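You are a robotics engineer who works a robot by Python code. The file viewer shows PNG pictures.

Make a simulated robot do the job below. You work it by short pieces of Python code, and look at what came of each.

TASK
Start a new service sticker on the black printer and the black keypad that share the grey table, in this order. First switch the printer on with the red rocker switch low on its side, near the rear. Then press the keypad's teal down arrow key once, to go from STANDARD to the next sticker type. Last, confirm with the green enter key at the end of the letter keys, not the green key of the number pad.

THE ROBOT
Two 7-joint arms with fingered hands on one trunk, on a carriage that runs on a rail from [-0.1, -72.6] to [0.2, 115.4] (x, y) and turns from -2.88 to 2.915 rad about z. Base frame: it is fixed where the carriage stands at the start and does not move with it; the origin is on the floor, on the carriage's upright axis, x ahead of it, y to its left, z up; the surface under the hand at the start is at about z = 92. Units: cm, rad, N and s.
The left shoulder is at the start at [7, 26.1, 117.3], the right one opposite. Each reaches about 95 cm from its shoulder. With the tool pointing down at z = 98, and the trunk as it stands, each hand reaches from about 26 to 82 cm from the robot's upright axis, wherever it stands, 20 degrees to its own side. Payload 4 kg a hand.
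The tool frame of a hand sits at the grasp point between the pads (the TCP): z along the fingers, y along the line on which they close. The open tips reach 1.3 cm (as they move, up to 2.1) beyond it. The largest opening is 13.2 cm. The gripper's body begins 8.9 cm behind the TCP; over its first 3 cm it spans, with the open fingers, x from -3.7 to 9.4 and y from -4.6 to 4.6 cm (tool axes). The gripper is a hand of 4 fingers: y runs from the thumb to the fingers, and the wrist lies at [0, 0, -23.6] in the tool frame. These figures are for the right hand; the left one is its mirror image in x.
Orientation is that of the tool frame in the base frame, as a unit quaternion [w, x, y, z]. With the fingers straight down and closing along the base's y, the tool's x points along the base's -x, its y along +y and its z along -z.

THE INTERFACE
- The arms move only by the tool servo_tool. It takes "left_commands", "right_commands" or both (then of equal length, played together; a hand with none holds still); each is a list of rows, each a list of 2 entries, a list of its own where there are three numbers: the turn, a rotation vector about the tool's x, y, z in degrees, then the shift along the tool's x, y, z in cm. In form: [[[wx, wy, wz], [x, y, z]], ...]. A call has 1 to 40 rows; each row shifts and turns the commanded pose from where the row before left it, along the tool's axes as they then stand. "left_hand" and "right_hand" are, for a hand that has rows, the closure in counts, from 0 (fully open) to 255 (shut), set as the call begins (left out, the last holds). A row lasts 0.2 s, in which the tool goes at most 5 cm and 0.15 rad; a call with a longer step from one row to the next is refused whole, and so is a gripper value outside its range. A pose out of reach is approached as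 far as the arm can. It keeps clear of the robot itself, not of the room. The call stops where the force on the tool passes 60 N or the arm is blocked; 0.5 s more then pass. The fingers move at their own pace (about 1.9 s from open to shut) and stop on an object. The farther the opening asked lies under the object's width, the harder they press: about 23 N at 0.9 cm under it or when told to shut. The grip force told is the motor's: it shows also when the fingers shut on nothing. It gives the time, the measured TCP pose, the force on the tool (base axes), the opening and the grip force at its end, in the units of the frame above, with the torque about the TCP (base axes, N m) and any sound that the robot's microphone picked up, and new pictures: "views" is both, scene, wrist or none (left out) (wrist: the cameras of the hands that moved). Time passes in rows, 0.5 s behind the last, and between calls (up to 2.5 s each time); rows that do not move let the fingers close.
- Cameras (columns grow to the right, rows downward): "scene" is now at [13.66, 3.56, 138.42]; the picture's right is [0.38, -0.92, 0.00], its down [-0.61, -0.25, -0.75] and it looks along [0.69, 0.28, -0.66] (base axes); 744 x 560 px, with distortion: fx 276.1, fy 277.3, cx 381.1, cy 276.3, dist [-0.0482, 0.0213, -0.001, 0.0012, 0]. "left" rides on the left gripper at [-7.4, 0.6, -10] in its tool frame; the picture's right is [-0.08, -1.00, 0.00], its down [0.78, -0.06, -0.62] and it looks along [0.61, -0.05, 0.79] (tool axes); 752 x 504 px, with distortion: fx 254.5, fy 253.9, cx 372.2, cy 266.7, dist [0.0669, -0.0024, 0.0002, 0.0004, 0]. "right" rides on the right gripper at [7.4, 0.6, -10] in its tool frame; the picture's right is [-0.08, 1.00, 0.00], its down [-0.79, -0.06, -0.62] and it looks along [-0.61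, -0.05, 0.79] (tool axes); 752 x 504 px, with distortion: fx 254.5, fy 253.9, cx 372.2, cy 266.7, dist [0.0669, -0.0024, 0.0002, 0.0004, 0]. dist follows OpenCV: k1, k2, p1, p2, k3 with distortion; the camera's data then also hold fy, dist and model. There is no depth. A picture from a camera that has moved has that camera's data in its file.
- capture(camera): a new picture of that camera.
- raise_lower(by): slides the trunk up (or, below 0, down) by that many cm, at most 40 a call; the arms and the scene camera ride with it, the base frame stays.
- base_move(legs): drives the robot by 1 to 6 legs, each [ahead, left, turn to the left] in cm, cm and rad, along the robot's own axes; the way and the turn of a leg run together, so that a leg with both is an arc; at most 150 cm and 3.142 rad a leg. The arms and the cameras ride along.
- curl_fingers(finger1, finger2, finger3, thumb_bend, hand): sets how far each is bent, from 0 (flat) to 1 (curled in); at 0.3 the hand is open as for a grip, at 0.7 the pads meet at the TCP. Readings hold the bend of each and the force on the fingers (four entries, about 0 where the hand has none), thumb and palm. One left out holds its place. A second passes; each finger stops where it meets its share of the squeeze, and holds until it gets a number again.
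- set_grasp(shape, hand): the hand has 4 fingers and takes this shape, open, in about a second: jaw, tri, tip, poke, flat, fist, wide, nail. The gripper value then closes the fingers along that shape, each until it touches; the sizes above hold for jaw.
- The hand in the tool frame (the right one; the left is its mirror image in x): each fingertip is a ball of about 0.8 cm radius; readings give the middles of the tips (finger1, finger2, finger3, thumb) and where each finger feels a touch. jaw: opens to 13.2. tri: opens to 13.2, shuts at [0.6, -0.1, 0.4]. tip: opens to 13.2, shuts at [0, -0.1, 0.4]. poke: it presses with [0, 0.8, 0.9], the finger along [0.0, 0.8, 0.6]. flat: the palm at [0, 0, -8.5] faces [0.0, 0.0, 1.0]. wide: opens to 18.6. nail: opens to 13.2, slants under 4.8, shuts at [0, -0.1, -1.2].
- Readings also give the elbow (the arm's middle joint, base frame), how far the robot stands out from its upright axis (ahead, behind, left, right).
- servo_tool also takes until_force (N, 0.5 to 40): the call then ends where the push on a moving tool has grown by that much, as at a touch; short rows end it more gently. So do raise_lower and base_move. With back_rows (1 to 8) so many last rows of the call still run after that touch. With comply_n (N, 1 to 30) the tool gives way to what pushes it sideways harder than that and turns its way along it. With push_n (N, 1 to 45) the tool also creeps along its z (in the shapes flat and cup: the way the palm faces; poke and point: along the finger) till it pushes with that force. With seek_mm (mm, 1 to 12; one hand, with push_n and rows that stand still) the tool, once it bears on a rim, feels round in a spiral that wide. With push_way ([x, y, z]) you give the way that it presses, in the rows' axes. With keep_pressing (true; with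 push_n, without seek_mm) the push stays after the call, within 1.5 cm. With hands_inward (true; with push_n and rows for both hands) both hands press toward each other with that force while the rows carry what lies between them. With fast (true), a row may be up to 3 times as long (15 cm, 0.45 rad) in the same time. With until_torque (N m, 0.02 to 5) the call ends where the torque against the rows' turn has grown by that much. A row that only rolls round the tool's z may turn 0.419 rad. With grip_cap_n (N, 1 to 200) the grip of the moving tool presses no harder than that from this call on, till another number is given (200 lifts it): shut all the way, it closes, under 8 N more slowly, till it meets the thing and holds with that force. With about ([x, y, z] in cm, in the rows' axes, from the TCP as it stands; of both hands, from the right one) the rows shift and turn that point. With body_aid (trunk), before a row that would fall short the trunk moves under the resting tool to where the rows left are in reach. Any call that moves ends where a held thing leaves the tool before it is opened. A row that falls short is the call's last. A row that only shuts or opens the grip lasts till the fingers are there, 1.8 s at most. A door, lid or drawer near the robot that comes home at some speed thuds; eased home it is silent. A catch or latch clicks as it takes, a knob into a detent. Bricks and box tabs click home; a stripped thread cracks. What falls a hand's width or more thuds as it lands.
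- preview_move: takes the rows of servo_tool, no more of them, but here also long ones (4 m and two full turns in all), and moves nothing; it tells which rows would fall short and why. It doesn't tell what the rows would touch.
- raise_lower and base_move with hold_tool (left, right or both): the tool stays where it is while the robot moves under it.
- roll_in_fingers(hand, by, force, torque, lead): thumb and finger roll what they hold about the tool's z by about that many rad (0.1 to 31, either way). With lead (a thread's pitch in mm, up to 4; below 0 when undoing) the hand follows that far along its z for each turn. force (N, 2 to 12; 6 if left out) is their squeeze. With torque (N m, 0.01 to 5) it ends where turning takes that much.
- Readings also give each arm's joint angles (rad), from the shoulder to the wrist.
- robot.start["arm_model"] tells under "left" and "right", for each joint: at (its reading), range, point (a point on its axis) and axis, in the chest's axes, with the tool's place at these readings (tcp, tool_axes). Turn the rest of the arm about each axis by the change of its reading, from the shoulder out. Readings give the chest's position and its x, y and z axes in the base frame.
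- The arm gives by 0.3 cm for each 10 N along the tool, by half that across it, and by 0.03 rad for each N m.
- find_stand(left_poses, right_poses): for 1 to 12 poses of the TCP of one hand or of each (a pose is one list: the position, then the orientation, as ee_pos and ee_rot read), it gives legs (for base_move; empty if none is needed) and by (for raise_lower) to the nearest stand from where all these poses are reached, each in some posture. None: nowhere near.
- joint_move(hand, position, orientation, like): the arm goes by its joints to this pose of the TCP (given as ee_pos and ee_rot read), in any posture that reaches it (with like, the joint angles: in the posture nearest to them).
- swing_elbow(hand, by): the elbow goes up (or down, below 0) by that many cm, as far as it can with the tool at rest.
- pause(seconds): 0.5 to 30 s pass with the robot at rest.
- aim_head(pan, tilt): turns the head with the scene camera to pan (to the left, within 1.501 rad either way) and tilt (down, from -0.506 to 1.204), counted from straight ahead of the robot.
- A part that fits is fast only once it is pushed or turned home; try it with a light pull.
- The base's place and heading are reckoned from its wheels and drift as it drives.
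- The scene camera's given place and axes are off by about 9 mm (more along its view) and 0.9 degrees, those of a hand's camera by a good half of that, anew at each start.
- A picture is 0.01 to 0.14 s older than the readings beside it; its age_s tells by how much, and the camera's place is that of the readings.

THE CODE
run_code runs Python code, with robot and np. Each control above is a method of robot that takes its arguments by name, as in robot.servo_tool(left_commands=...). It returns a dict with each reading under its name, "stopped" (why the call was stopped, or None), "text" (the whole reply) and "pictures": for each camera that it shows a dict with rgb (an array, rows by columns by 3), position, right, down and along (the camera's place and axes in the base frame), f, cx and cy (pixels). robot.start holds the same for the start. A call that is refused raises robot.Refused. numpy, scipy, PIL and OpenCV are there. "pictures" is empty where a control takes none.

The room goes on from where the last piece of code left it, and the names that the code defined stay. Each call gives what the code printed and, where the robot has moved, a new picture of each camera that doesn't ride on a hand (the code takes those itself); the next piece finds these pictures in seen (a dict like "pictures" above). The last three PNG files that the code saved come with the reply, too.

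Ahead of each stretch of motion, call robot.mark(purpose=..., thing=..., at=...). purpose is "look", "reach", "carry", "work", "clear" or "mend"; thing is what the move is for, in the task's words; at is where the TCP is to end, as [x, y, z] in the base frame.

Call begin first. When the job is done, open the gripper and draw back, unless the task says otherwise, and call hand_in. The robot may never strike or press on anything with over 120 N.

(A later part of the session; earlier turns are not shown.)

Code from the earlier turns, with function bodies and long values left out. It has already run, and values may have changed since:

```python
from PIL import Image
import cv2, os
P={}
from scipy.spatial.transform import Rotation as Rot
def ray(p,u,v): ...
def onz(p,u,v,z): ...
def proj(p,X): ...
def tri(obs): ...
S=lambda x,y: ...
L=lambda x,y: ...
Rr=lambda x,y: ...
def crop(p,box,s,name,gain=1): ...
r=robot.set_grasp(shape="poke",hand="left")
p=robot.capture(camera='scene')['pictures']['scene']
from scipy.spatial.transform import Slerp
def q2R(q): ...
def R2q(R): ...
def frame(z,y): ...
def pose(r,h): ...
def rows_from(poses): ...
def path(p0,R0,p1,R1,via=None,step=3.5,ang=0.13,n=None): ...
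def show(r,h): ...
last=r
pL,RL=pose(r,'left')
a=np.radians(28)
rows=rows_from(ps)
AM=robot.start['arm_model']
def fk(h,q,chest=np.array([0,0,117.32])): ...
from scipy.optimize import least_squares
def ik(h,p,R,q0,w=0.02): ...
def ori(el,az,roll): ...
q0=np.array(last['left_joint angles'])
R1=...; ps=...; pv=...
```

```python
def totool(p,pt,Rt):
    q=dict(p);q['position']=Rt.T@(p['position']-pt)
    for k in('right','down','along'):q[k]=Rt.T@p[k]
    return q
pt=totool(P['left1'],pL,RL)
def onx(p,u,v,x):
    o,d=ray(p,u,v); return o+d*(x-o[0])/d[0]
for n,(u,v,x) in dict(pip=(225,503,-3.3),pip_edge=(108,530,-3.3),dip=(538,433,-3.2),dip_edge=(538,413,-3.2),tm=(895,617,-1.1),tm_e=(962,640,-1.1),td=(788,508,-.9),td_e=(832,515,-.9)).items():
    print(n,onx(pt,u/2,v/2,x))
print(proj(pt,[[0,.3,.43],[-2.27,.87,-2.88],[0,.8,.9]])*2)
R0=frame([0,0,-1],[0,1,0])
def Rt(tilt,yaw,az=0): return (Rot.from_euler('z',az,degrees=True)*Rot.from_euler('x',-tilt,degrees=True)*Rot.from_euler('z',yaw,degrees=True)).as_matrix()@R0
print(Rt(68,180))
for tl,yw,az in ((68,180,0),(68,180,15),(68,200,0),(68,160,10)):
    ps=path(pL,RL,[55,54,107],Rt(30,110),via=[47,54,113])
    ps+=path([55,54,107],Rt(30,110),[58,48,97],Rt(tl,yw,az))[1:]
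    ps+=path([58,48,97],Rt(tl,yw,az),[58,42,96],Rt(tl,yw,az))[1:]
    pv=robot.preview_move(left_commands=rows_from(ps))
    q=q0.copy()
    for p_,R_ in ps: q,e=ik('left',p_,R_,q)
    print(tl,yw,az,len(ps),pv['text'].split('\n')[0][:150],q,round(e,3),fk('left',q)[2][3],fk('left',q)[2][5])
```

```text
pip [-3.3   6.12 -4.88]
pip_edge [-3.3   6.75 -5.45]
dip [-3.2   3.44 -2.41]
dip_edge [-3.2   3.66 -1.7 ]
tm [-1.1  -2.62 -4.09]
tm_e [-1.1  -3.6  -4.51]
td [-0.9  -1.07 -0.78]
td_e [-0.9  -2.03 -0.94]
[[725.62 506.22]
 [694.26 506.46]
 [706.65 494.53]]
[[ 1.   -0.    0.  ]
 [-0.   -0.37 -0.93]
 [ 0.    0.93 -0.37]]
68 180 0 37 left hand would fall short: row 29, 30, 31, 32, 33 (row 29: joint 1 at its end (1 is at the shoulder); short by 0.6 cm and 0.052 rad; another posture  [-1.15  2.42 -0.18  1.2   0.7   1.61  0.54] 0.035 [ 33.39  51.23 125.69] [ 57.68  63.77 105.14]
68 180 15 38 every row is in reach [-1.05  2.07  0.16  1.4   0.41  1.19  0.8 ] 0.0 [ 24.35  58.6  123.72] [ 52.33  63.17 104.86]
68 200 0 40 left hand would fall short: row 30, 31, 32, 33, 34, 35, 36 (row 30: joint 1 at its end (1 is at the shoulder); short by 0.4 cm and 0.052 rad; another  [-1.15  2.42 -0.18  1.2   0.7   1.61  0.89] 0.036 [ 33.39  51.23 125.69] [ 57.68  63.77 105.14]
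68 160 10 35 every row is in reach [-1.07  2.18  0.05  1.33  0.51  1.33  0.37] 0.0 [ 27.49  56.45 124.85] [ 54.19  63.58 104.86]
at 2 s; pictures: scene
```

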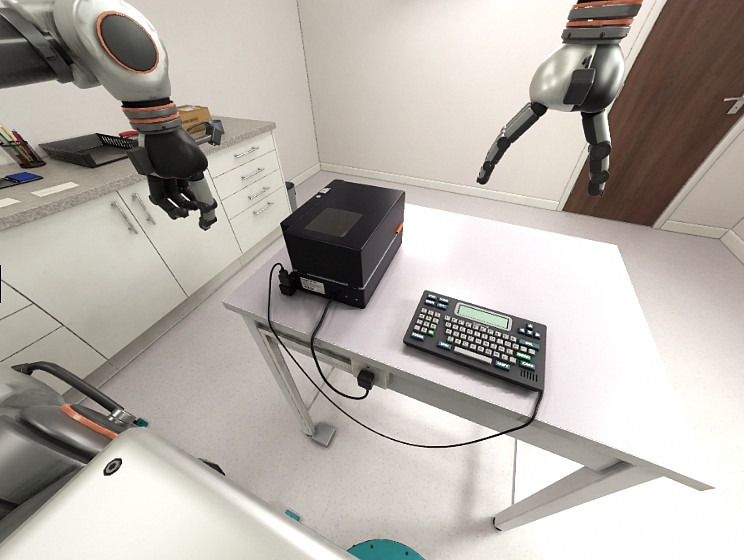

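```python
W1=(np.array([55,53.5,109.]),Rt(30,110))
ps=path(pL,RL,*W1,via=[47,53,113.5])
rows=rows_from(ps)
print(len(rows),robot.preview_move(left_commands=rows)['text'])
robot.mark(purpose="reach",thing="red rocker switch",at=W1[0].tolist())
r=robot.servo_tool(left_commands=rows,views="wrist");last=r
show(r,'left')
p=robot.capture(camera='left')['pictures']['left'];P['left2']=p
Image.fromarray(p['rgb']).rotate(180).resize((1504,1008),Image.LANCZOS).save('left2.png')
```

```text
19 every row is in reach
left fingertips at the last pose, as now bent (base frame): [[53.4, 56.6, 110.6], [54.1, 54.8, 111.9], [55.0, 52.9, 112.8], [54.8, 53.3, 108.7]]
stopped None
time_s 5.8
left_ee_pos [54.98, 53.68, 108.91]
left_ee_rot [0.21, 0.793, -0.552, 0.148]
left_wrist_force [0.1, -0.1, -0.2]
left_torque [0.0, -0.02, -0.01]
left_gripper_width 0.0
left_finger_force 0.0
left_shape poke
left_bend [0.8, 0.81, 0.8, 0.34]
left_finger forces [0.0, 0.0, 0.0, 0.0, 0.0, 0.0]
left_fingertips [[-2.32, 1.14, -3.28], [0.03, 1.08, -3.24], [2.35, 1.08, -3.29], [0.01, -0.01, 0.43]]
left_joint angles [-0.658, 2.182, 0.105, 1.051, -0.335, 1.534, -0.093]
left_elbow [22.6, 56.2, 132.48]
left joints allow a turn about the tool's z of [3.142, -3.491]
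chest position [0.01, -0.01, 117.32]
at 6 s; pictures: scene, left2.png
```

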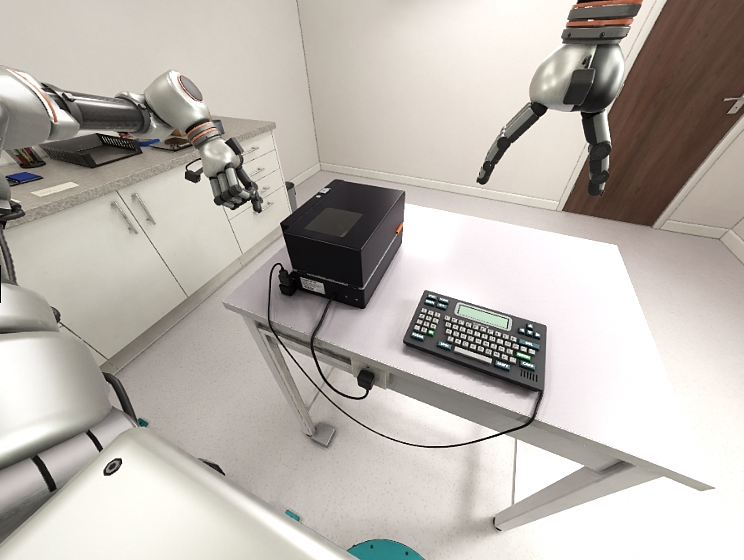

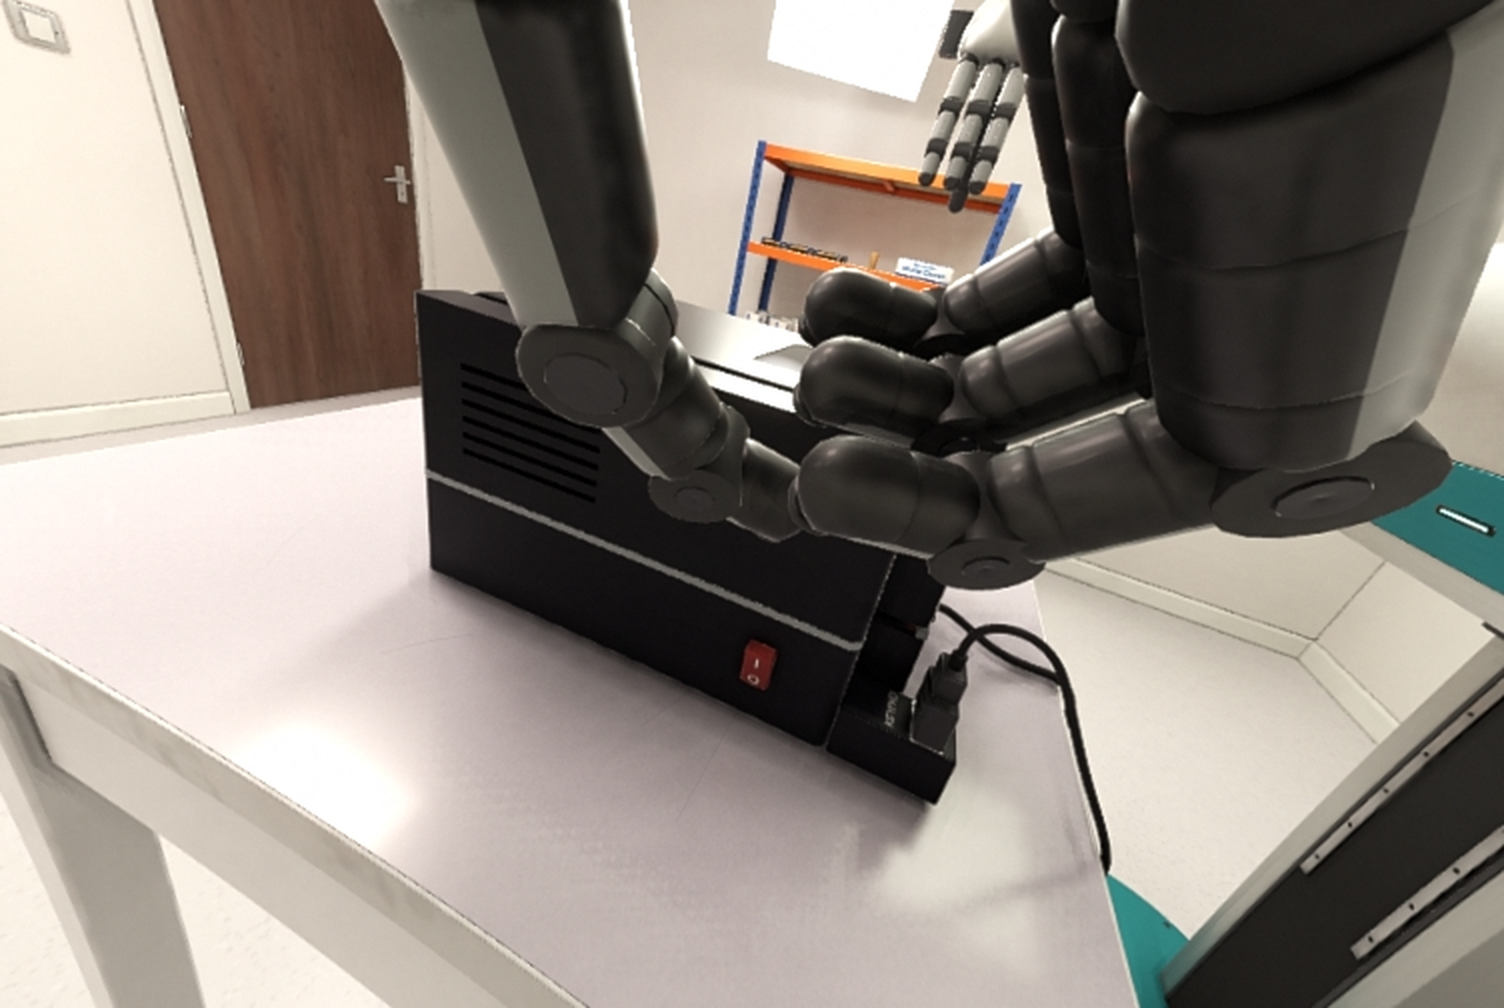

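```python
L2=lambda x,y:(P['left2'],751-((x+.5)/2-.5),503-((y+.5)/2-.5))
def cropr(p,box,s,name,gain=1):
    a=p['rgb'][::-1,::-1][box[1]:box[3],box[0]:box[2]].astype(float)
    a=(255*(a/255)**(1/gain)).clip(0,255).astype(np.uint8)
    Image.fromarray(a).resize((a.shape[1]*s,a.shape[0]*s),Image.BICUBIC).save(name)
cropr(P['left2'],(350,300,490,410),10,'l.png',1.8)
print('box corner',tri([L2(935,803),L(862,137)]))
for z in (91.5,92,92.5):
    print(z,[onz(*s,z) for s in (L2(432,570),L2(822,748),L2(935,803),L2(0,625),L2(585,1005),L2(1105,870),L2(1035,590))])
    print('   ',[onz(*s,z) for s in (L(613,280),L(590,0),L(1500,335),L(862,137))])
def ony(p,u,v,y):
    o,d=ray(p,u,v); return o+d*(y-o[1])/d[1]
for y in(43.5,44,44.5): print(ony(*L2(758,663),y),ony(*L2(753,680),y),ony(*L2(418,292),y))
```

```text
box corner (array([46.24, 44.24, 92.02]), [np.float64(0.6041250577387361), np.float64(0.6041250577387238)])
91.5 [array([76.94, 44.99, 91.5 ]), array([51.25, 44.22, 91.5 ]), array([45.55, 44.02, 91.5 ]), array([86.35, 56.68, 91.5 ]), array([55.81, 56.69, 91.5 ]), array([38.11, 42.87, 91.5 ]), array([38.24, 18.51, 91.5 ])]
    [array([39.49, 56.81, 91.5 ]), array([50.19, 56.72, 91.5 ]), array([39.32,  5.62, 91.5 ]), array([46.8 , 43.92, 91.5 ])]
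92 [array([76.39, 45.42, 92.  ]), array([51.26, 44.66, 92.  ]), array([45.69, 44.47, 92.  ]), array([85.59, 56.85, 92.  ]), array([55.73, 56.86, 92.  ]), array([38.41, 43.35, 92.  ]), array([38.54, 19.52, 92.  ])]
    [array([39.6, 56.7, 92. ]), array([50.14, 56.61, 92.  ]), array([39.44,  6.3 , 92.  ]), array([46.81, 44.01, 92.  ])]
92.5 [array([75.84, 45.85, 92.5 ]), array([51.28, 45.11, 92.5 ]), array([45.83, 44.92, 92.5 ]), array([84.84, 57.02, 92.5 ]), array([55.64, 57.03, 92.5 ]), array([38.72, 43.82, 92.5 ]), array([38.84, 20.53, 92.5 ])]
    [array([39.72, 56.59, 92.5 ]), array([50.09, 56.51, 92.5 ]), array([39.55,  6.97, 92.5 ]), array([46.81, 44.1 , 92.5 ])]
[55.74 43.5  94.1 ] [55.76 43.5  92.87] [ 78.54  43.5  107.91]
[55.65 44.   94.58] [55.67 44.   93.38] [ 77.9   44.   108.06]
[55.56 44.5  95.07] [55.58 44.5  93.89] [ 77.27  44.5  108.22]
at 6 s; pictures: l.png
```

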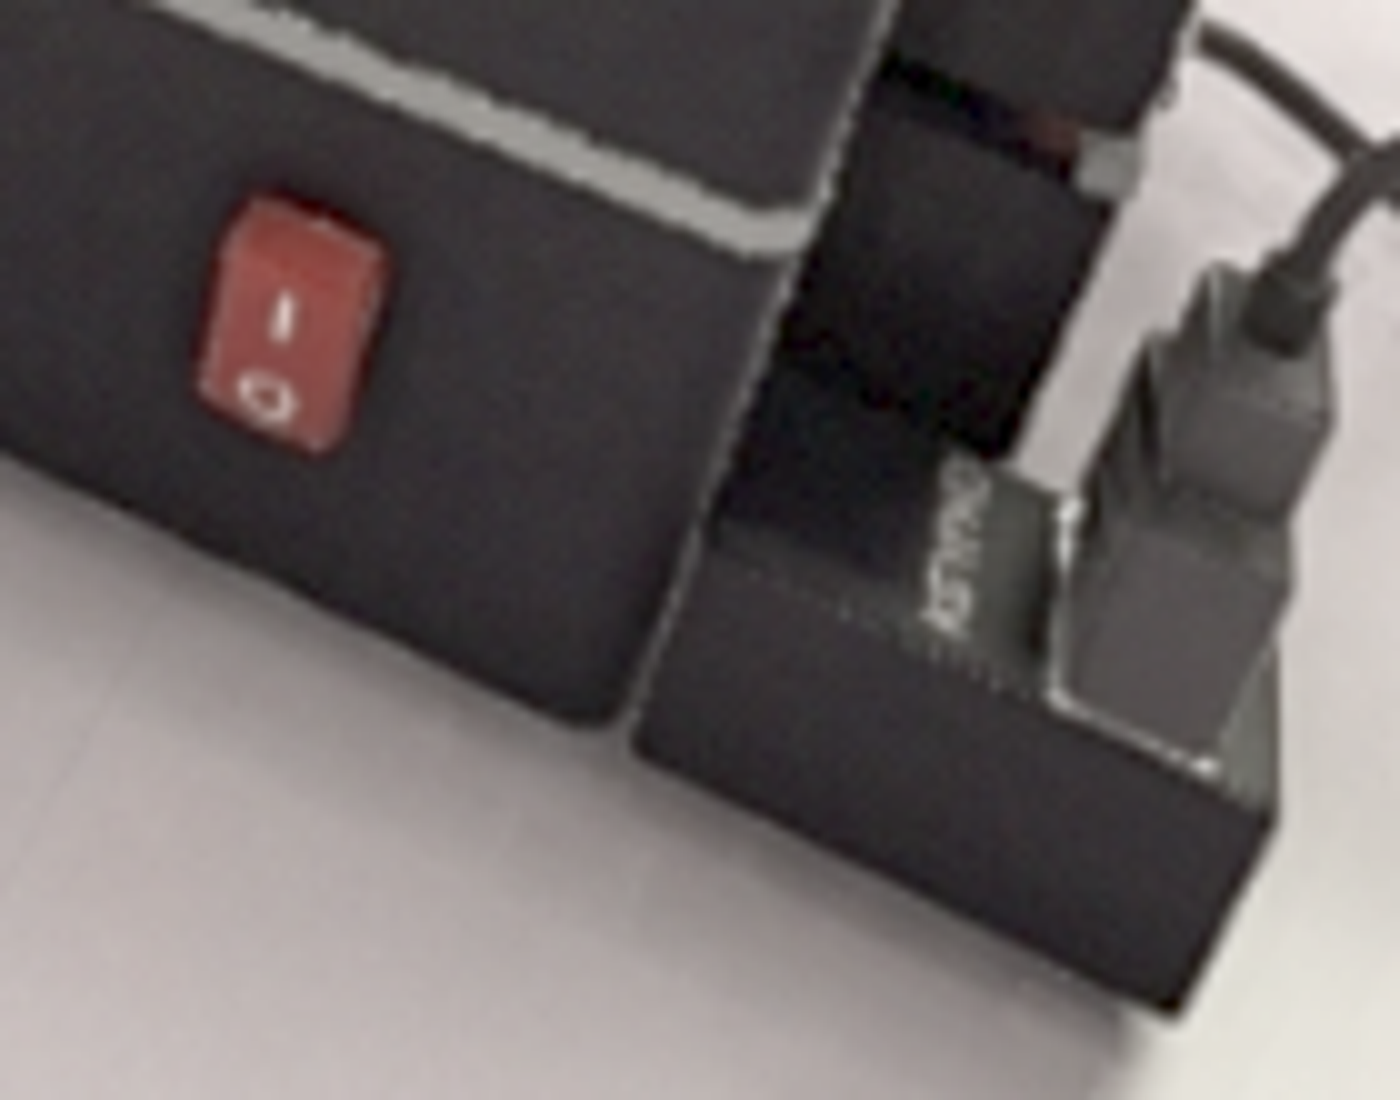

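```python
RP=Rt(66,180,8)
W2=(np.array([55.4,49.3,96.0]),RP)
ps=path(*W1,*W2,via=[55.3,54,99],step=2.5)
rows=rows_from(ps)
test=rows_from(ps+path(*W2,[55.6,44.5,95.4],RP)[1:])
pv=robot.preview_move(left_commands=test)['text'];print(len(rows),pv)
if pv.startswith('every'):
    robot.mark(purpose="reach",thing="red rocker switch",at=W2[0].tolist())
    r=robot.servo_tool(left_commands=rows,views="none");last=r
    show(r,'left')
    p=robot.capture(camera='left')['pictures']['left'];P['left3']=p
    Image.fromarray(p['rgb']).rotate(90,expand=True).resize((1008,1504),Image.LANCZOS).save('left3.png')
```

```text
14 every row is in reach
left fingertips at the last pose, as now bent (base frame): [[53.0, 46.8, 97.8], [55.3, 47.1, 97.8], [57.6, 47.4, 97.8], [55.7, 44.2, 95.3]]
stopped None
time_s 9.1
left_ee_pos [55.55, 49.44, 95.99]
left_ee_rot [0.543, 0.837, 0.058, 0.035]
left_wrist_force [0.3, 0.2, -0.3]
left_torque [0.01, 0.02, -0.03]
left_gripper_width 0.0
left_finger_force 0.1
left_shape poke
left_bend [0.8, 0.81, 0.8, 0.34]
left_finger forces [0.0, 0.1, 0.0, 0.2, 0.1, 0.0]
left_fingertips [[-2.32, 1.14, -3.28], [0.03, 1.08, -3.24], [2.35, 1.08, -3.29], [0.01, -0.01, 0.43]]
left_joint angles [-1.147, 2.103, 0.103, 1.101, 0.374, 1.525, 0.761]
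left_elbow [25.83, 57.92, 122.18]
left joints allow a turn about the tool's z of [3.665, -2.618]
chest position [-0.01, -0.02, 117.32]
at 9 s; pictures: scene, left3.png
```

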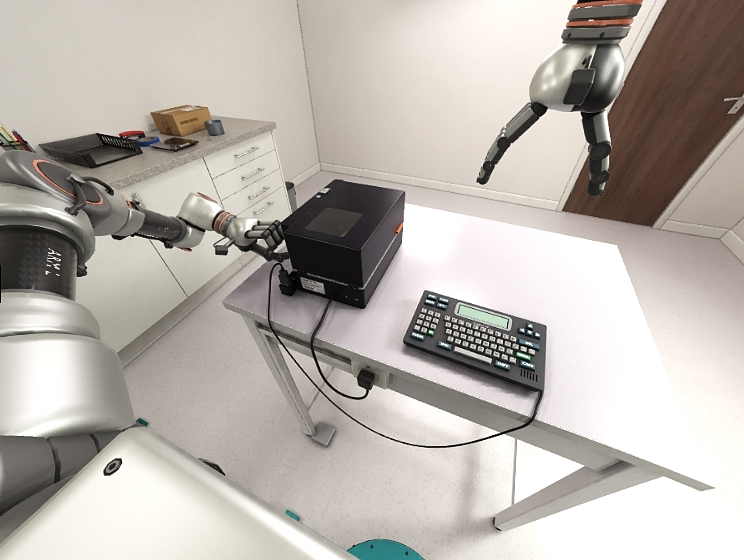

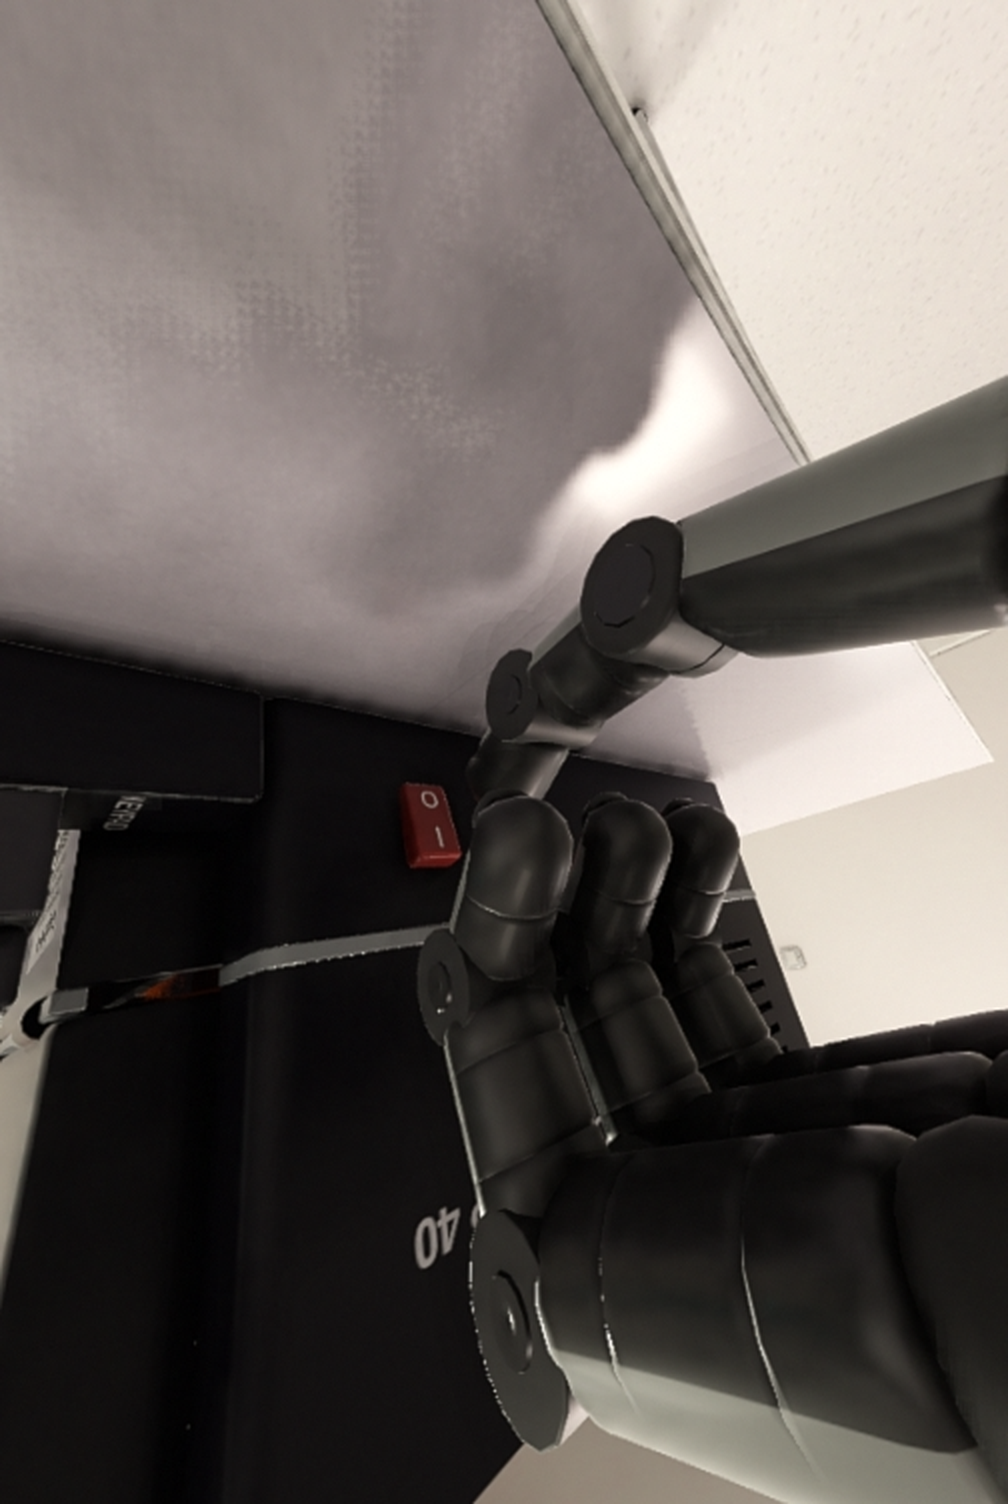

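```python
L3=lambda x,y:(P['left3'],751-((y+.5)/2-.5),((x+.5)/2-.5))
L2c=lambda x,y:(P['left2'],751-(350+(x+.5)/10-.5),503-(300+(y+.5)/10-.5))
print('I',tri([L3(438.5,837),L2c(283,314)]))
print('O',tri([L3(430,799),L2c(267,396)]))
print('boxcorner',tri([L3(262,697),L2c(635,745)]))
print('front corner',tri([L3(712,782),L2(432,570)]))
pc,Rc=pose(last,'left');print(pc,Rc,pc+Rc@np.array(last['left_fingertips'][3]))
img=P['left3']['rgb'].copy()
s=8;box=(300,190,400,300)
a=(255*(img[box[1]:box[3],box[0]:box[2]]/255)**(1/1.8)).astype(np.uint8)
a=cv2.resize(a,None,fx=s,fy=s,interpolation=cv2.INTER_CUBIC)
def mk(a,uv,box,s,rad=3,col=(0,255,0)):
    cv2.circle(a,(int((uv[0]+.5-box[0])*s),int((uv[1]+.5-box[1])*s)),int(rad),col,1)
tip=pc+Rc@np.array(last['left_fingertips'][3])
uv=proj(P['left3'],tip)[0];dist=np.linalg.norm(tip-P['left3']['position'])
mk(a,uv,box,s,0.8/dist*254.5*s);mk(a,uv,box,s)
for ft in last['left_fingertips'][:1]:
    t=pc+Rc@np.array(ft);uv=proj(P['left3'],t)[0];dist=np.linalg.norm(t-P['left3']['position']);mk(a,uv,box,s,0.8/dist*254.5*s,(255,255,0))
Image.fromarray(a).save('l.png')
```

```text
I (array([55.22, 46.  , 96.74]), [np.float64(0.2117198109464241), np.float64(0.2117198109464235)])
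O (array([55.2 , 45.84, 95.58]), [np.float64(0.20768043714586537), np.float64(0.20768043714588913)])
boxcorner (array([50.97, 45.43, 93.16]), [np.float64(0.170579719502217), np.float64(0.17057971950221917)])
front corner (array([76.  , 45.38, 92.44]), [np.float64(0.3352824724232819), np.float64(0.33528247242327436)])
[55.55 49.44 95.99] [[ 0.99  0.06  0.12]
 [ 0.14 -0.4  -0.9 ]
 [-0.    0.91 -0.41]] [55.61 49.06 95.81]
at 9 s; pictures: l.png
```

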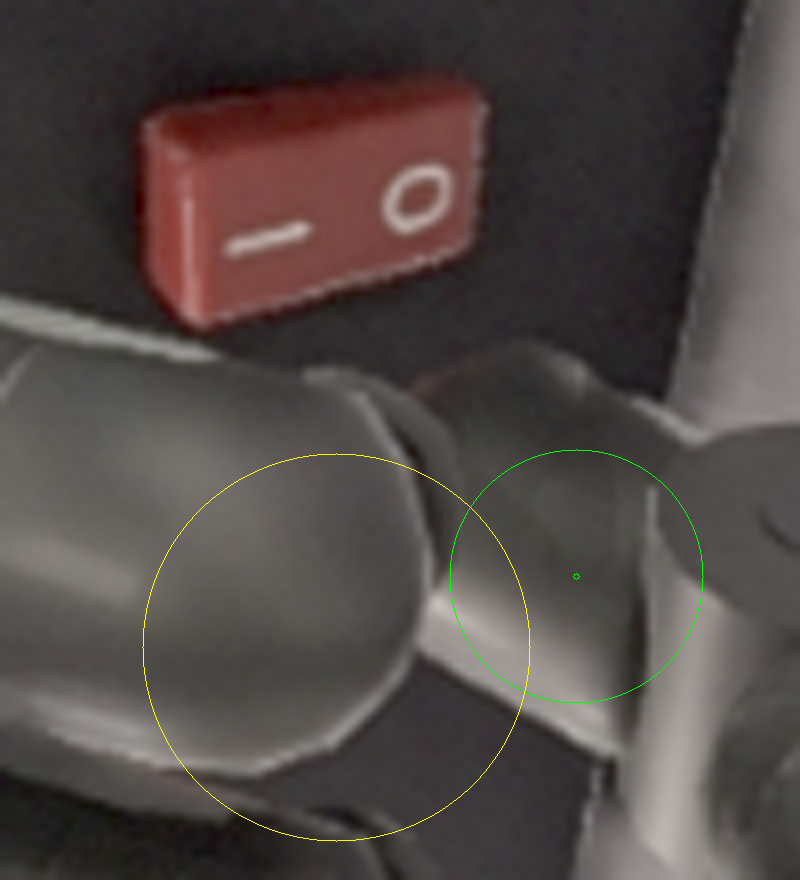

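```python
def grid(p,box,s,name,gain=1.8,step=10,extra=None):
    a=(255*(p['rgb'][box[1]:box[3],box[0]:box[2]]/255)**(1/gain)).astype(np.uint8)
    a=cv2.resize(a,None,fx=s,fy=s,interpolation=cv2.INTER_CUBIC)
    if extra:
        for uv,rad,col in extra: mk(a,uv,box,s,rad*s,col);mk(a,uv,box,s,2,col)
    Image.fromarray(a).save(name)
def tips(p,r,h):
    pc,Rc=pose(r,h);out=[]
    for ft in r[h+'_fingertips']:
        t=pc+Rc@np.array(ft);out.append((proj(p,t)[0],0.8/np.linalg.norm(t-p['position'])*254.5,(0,255,0)))
    return out
grid(P['left'],(130,150,580,330),3,'a.png',extra=tips(P['left'],robot.start,'left'))
grid(P['left3'],(240,220,450,400),6,'b.png',extra=tips(P['left3'],last,'left'))
grid(P['left'],(420,0,520,80),12,'c.png')
```

```text
at 9 s; pictures: a.png, b.png, c.png
```

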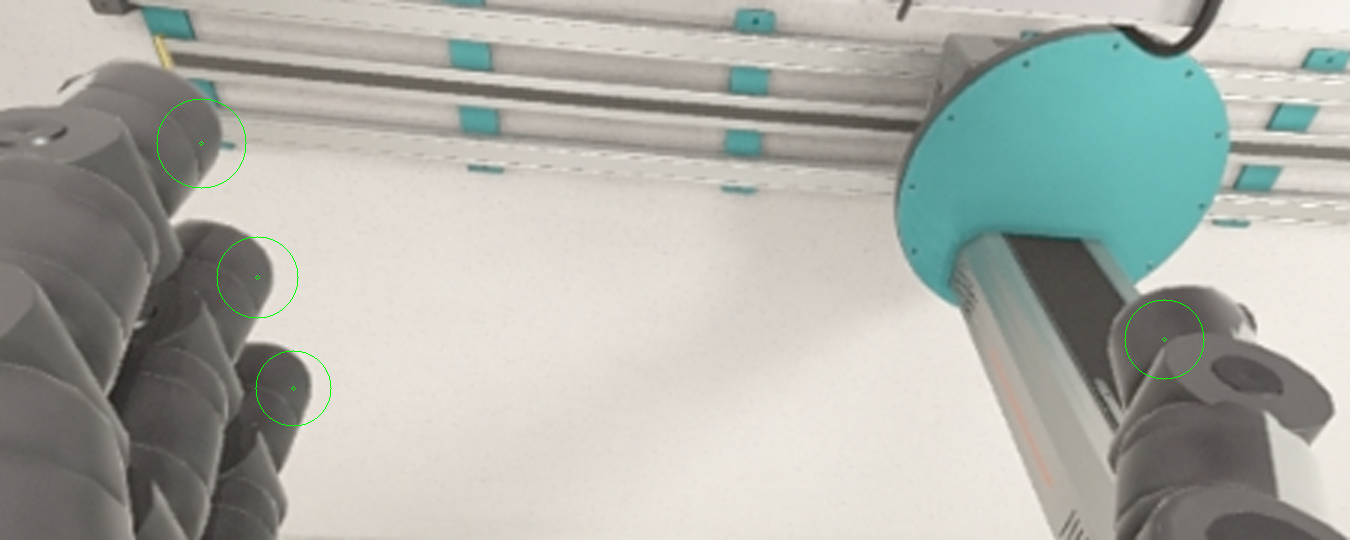

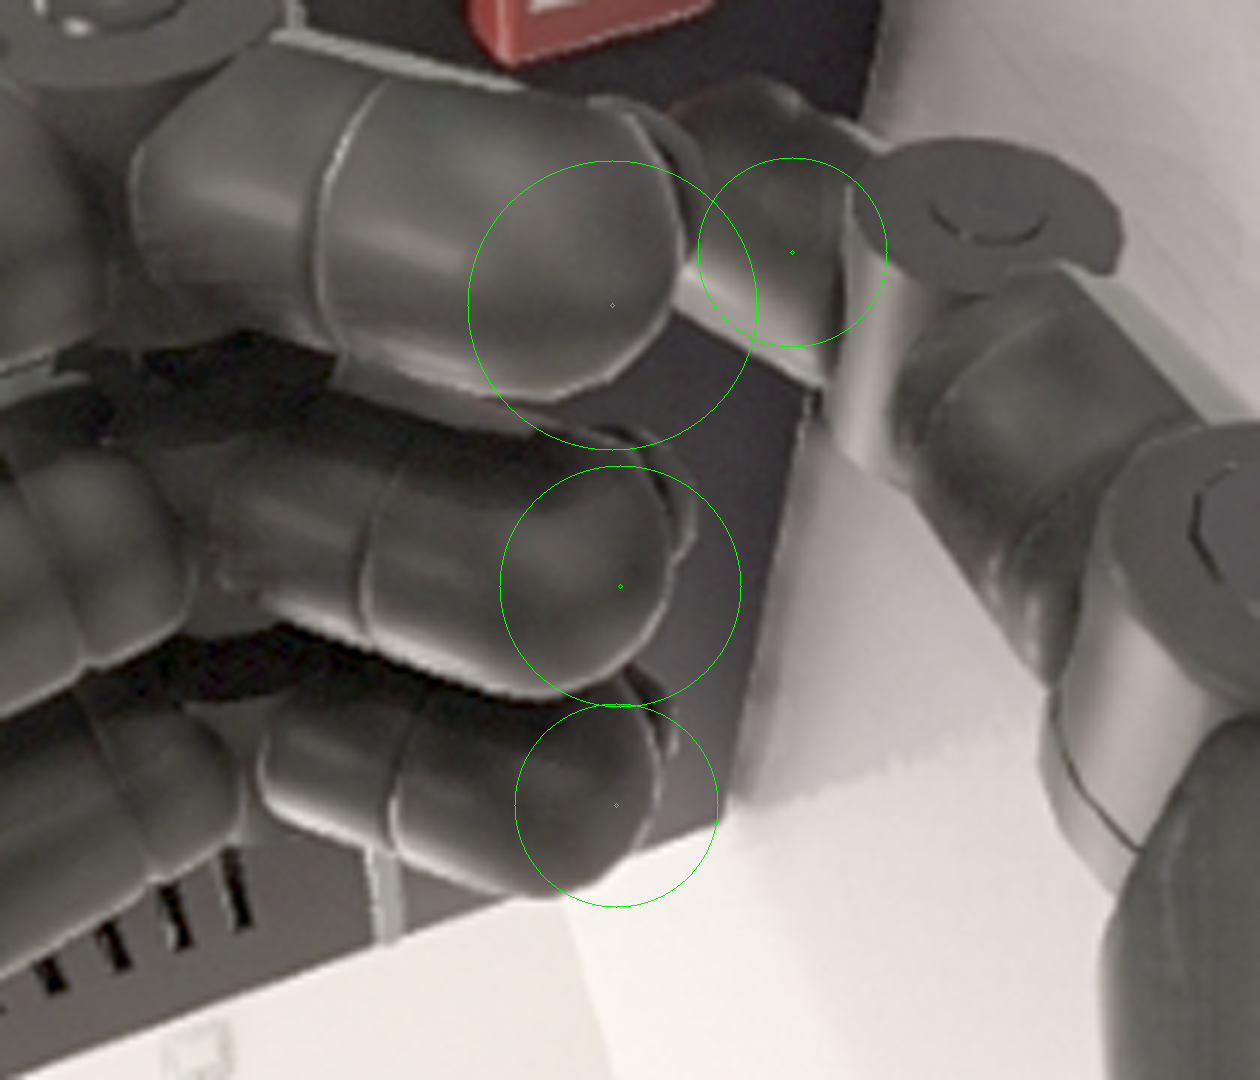

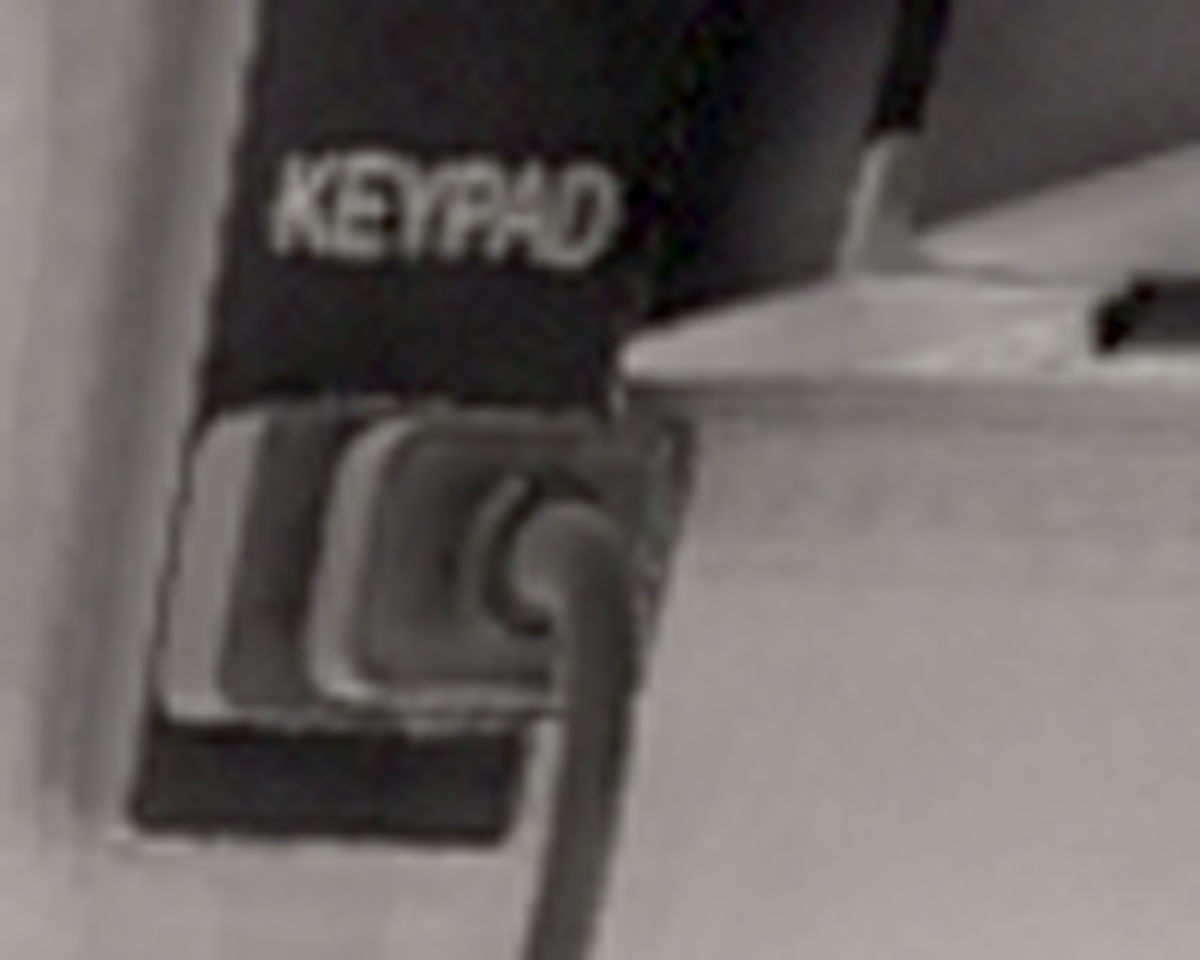

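```python
def adj(p,x):
    q=dict(p);C=np.stack([p['right'],p['down'],p['along']],1)
    q['position']=p['position']+C@x[:3];C=C@Rot.from_rotvec(np.radians(x[3:6])).as_matrix()
    q['right'],q['down'],q['along']=C.T;return q
def cb(box,s): return lambda x,y:np.array([box[0]+(x+.5)/s-.5,box[1]+(y+.5)/s-.5])
A=cb((130,150),3);B=cb((240,220),6);C_=cb((420,0),12);D=cb((300,190),8)
def tipw(r,h,i):
    pc,Rc=pose(r,h);return pc+Rc@np.array(r[h+'_fingertips'][i])
r3=last
known=[(P['left'],tipw(robot.start,'left',0),A(165,112),2),(P['left'],tipw(robot.start,'left',1),A(224,262),1.5),(P['left'],tipw(robot.start,'left',2),A(269,381),1.5),(P['left'],tipw(robot.start,'left',3),A(1166,334),2),
(P['left3'],tipw(r3,'left',0),B(535,248),2),(P['left3'],tipw(r3,'left',1),B(548,573),1.5),(P['left3'],tipw(r3,'left',2),B(556,793),1.5),(P['left3'],tipw(r3,'left',3),B(750,215),2)]
pts={'I':[(P['left3'],*D(268,240)),L2c(283,314)],'O':[(P['left3'],*D(418,199)),L2c(267,396)],
'bc':[L3(262,697),L2c(635,745)],'fc':[L3(712,782),L2(432,570)],
'K':[(P['left'],*C_(295,205)),L2c(945,618),L3(150,800)][:2],'D':[(P['left'],*C_(592,215)),L2c(975,478)],
'br':[(P['left'],*C_(128,832)),L2c(1177,1020)],'tfar':[L3(991,761)]}
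pts.pop('tfar')
names=list(pts)
def res(x):
    out=[x[:3]/0.4,x[3:6]/0.4]
    for p,X,uv,s in known: out.append((proj(adj(p,x),X)[0]-uv)/s)
    for i,n in enumerate(names):
        for p,u,v in pts[n]: out.append((proj(adj(p,x),x[6+3*i:9+3*i])[0]-[u,v])/1.5)
    return np.concatenate(out)
x0=np.r_[np.zeros(6),np.concatenate([tri(pts[n])[0] for n in names])]
s=least_squares(res,x0,loss='soft_l1');xl=s.x[:6];print(xl);print(s.fun[6:].reshape(-1,2).T)
cov=np.linalg.inv(s.jac.T@s.jac)
for i,n in enumerate(names):print(n,s.x[6+3*i:9+3*i],np.sqrt(np.diag(cov))[6+3*i:9+3*i])
Ipos=s.x[6:9];Opos=s.x[9:12]
```

```text
[ 0.36  0.09  0.37 -0.54 -0.23 -0.1 ]
[[-1.47 -0.66 -1.19 -1.23  0.38  1.35  0.94  0.26 -0.15  0.34 -0.12  0.27
  -0.18  0.57 -0.12  0.09 -0.03  0.08 -0.19  0.66 -0.24  0.45]
 [ 1.16 -0.27 -1.3  -1.22  2.15 -0.53  0.02  0.86 -0.17 -0.18 -0.14 -0.15
  -0.21 -0.24 -0.1  -0.1   0.05  0.05  0.35  0.42  0.41  0.25]]
I [55.9  45.38 96.3 ] [0.17 0.23 0.14]
O [55.88 45.16 95.08] [0.18 0.25 0.17]
bc [51.57 44.44 92.33] [0.13 0.34 0.27]
fc [76.57 45.18 92.3 ] [0.56 0.29 0.33]
K [49.3  44.05 95.22] [0.09 0.23 0.35]
D [49.34 42.12 95.23] [0.11 0.26 0.4 ]
br [46.12 43.82 91.81] [0.11 0.27 0.45]
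at 9 s; pictures: none, as the robot has not moved
```

```python
pc,Rc=pose(last,'left');tipoff=Rc@np.array(last['left_fingertips'][3])
tgt=np.array([55.9,47.3,96.5])-tipoff
ps=[(pc,Rc),(pc+(tgt-pc)*[.6,.45,.6],Rc),(tgt,Rc)]
ps+=[(tgt+[0,-0.17*k,0],Rc) for k in range(1,13)]
rows=rows_from(ps)
print(robot.preview_move(left_commands=rows)['text'])
robot.mark(purpose="work",thing="red rocker switch",at=(tgt+[0,-1.4,0]).tolist())
r=robot.servo_tool(left_commands=rows,until_force=7);last=r
print(r['text'])
p=robot.capture(camera='left')['pictures']['left'];P['left4']=p
Image.fromarray((255*(p['rgb']/255)**(1/1.5)).astype(np.uint8)).rotate(-90,expand=True).resize((1008,1504),Image.LANCZOS).save('left4.png')
p=robot.capture(camera='right')['pictures']['right'];P['right1']=p
cropr(p,(220,340,510,504),5,'r.png')
```

```text
every row is in reach
left fingertips at the last pose, as now bent (base frame): [[53.1, 47.8, 99.1], [55.4, 48.2, 99.1], [57.7, 48.5, 99.1], [55.8, 45.2, 96.6]]
time_s: 11.9
left_ee_pos: [55.75, 46.92, 96.74]
left_ee_rot: [0.542, 0.838, 0.057, 0.036]
left_wrist_force: [0.3, 2.3, 0.0]
left_torque: [-0.01, -0.01, 0.02]
left_gripper_width: 0.0
left_finger_force: 0.1
left_shape: poke
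left_bend: [0.8, 0.81, 0.8, 0.34]
left_finger forces: [0.1, 0.0, 0.0, 0.0, 2.1, 0.0]
left_fingertips: [[-2.32, 1.14, -3.28], [0.03, 1.08, -3.24], [2.35, 1.08, -3.29], [0.01, -0.01, 0.43]]
left_touch: [-, -, -, [-0.55, 0.31, 1.55]]
left_joint angles: [-1.077, 2.098, 0.099, 1.204, 0.347, 1.443, 0.785]
left_elbow: [25.03, 58.24, 123.46]
right_ee_pos: [57.73, -0.7, 123.16]
right_ee_rot: [0.001, 0.0, 1.0, 0.001]
right_wrist_force: [0.0, -0.8, 0.6]
right_torque: [0.0, 0.02, -0.01]
right_gripper_width: 13.19
right_finger_force: 0.2
right_shape: jaw
right_bend: [0.3, 0.3, 0.3, 0.3]
right_finger forces: [0.0, 0.0, 0.0, 0.0, 0.0, 0.1]
right_fingertips: [[2.29, 7.45, 0.45], [0.07, 7.39, 0.48], [-2.28, 7.38, 0.54], [-0.02, -7.44, 0.4]]
right_joint angles: [1.97, 0.073, -1.358, 0.866, -1.403, 2.005, 2.443]
right_elbow: [41.14, -25.88, 132.29]
left joints allow a turn about the tool's z of: [3.84, -2.618]
trunk travel left (down, up): [-65.0, 29.0]
robot x, y, heading: [0.09, 0.3, -0.005]
stands out: [68.2, 21.9, 136.4, 93.6]
chest position: [-0.0, 0.02, 117.32]
chest axes: [[1.0, -0.0001, 0.0], [0.0001, 1.0, -0.0004], [0.0, 0.0004, 1.0]]
head pan, tilt: [0.391, 0.724]
heard: click
stopped in row 10 (left hand): the force on the tool changed by as much as was asked; the commanded pose now lies on the row's line, as far along as the tool got
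at 12 s; pictures: scene, left4.png, r.png
```

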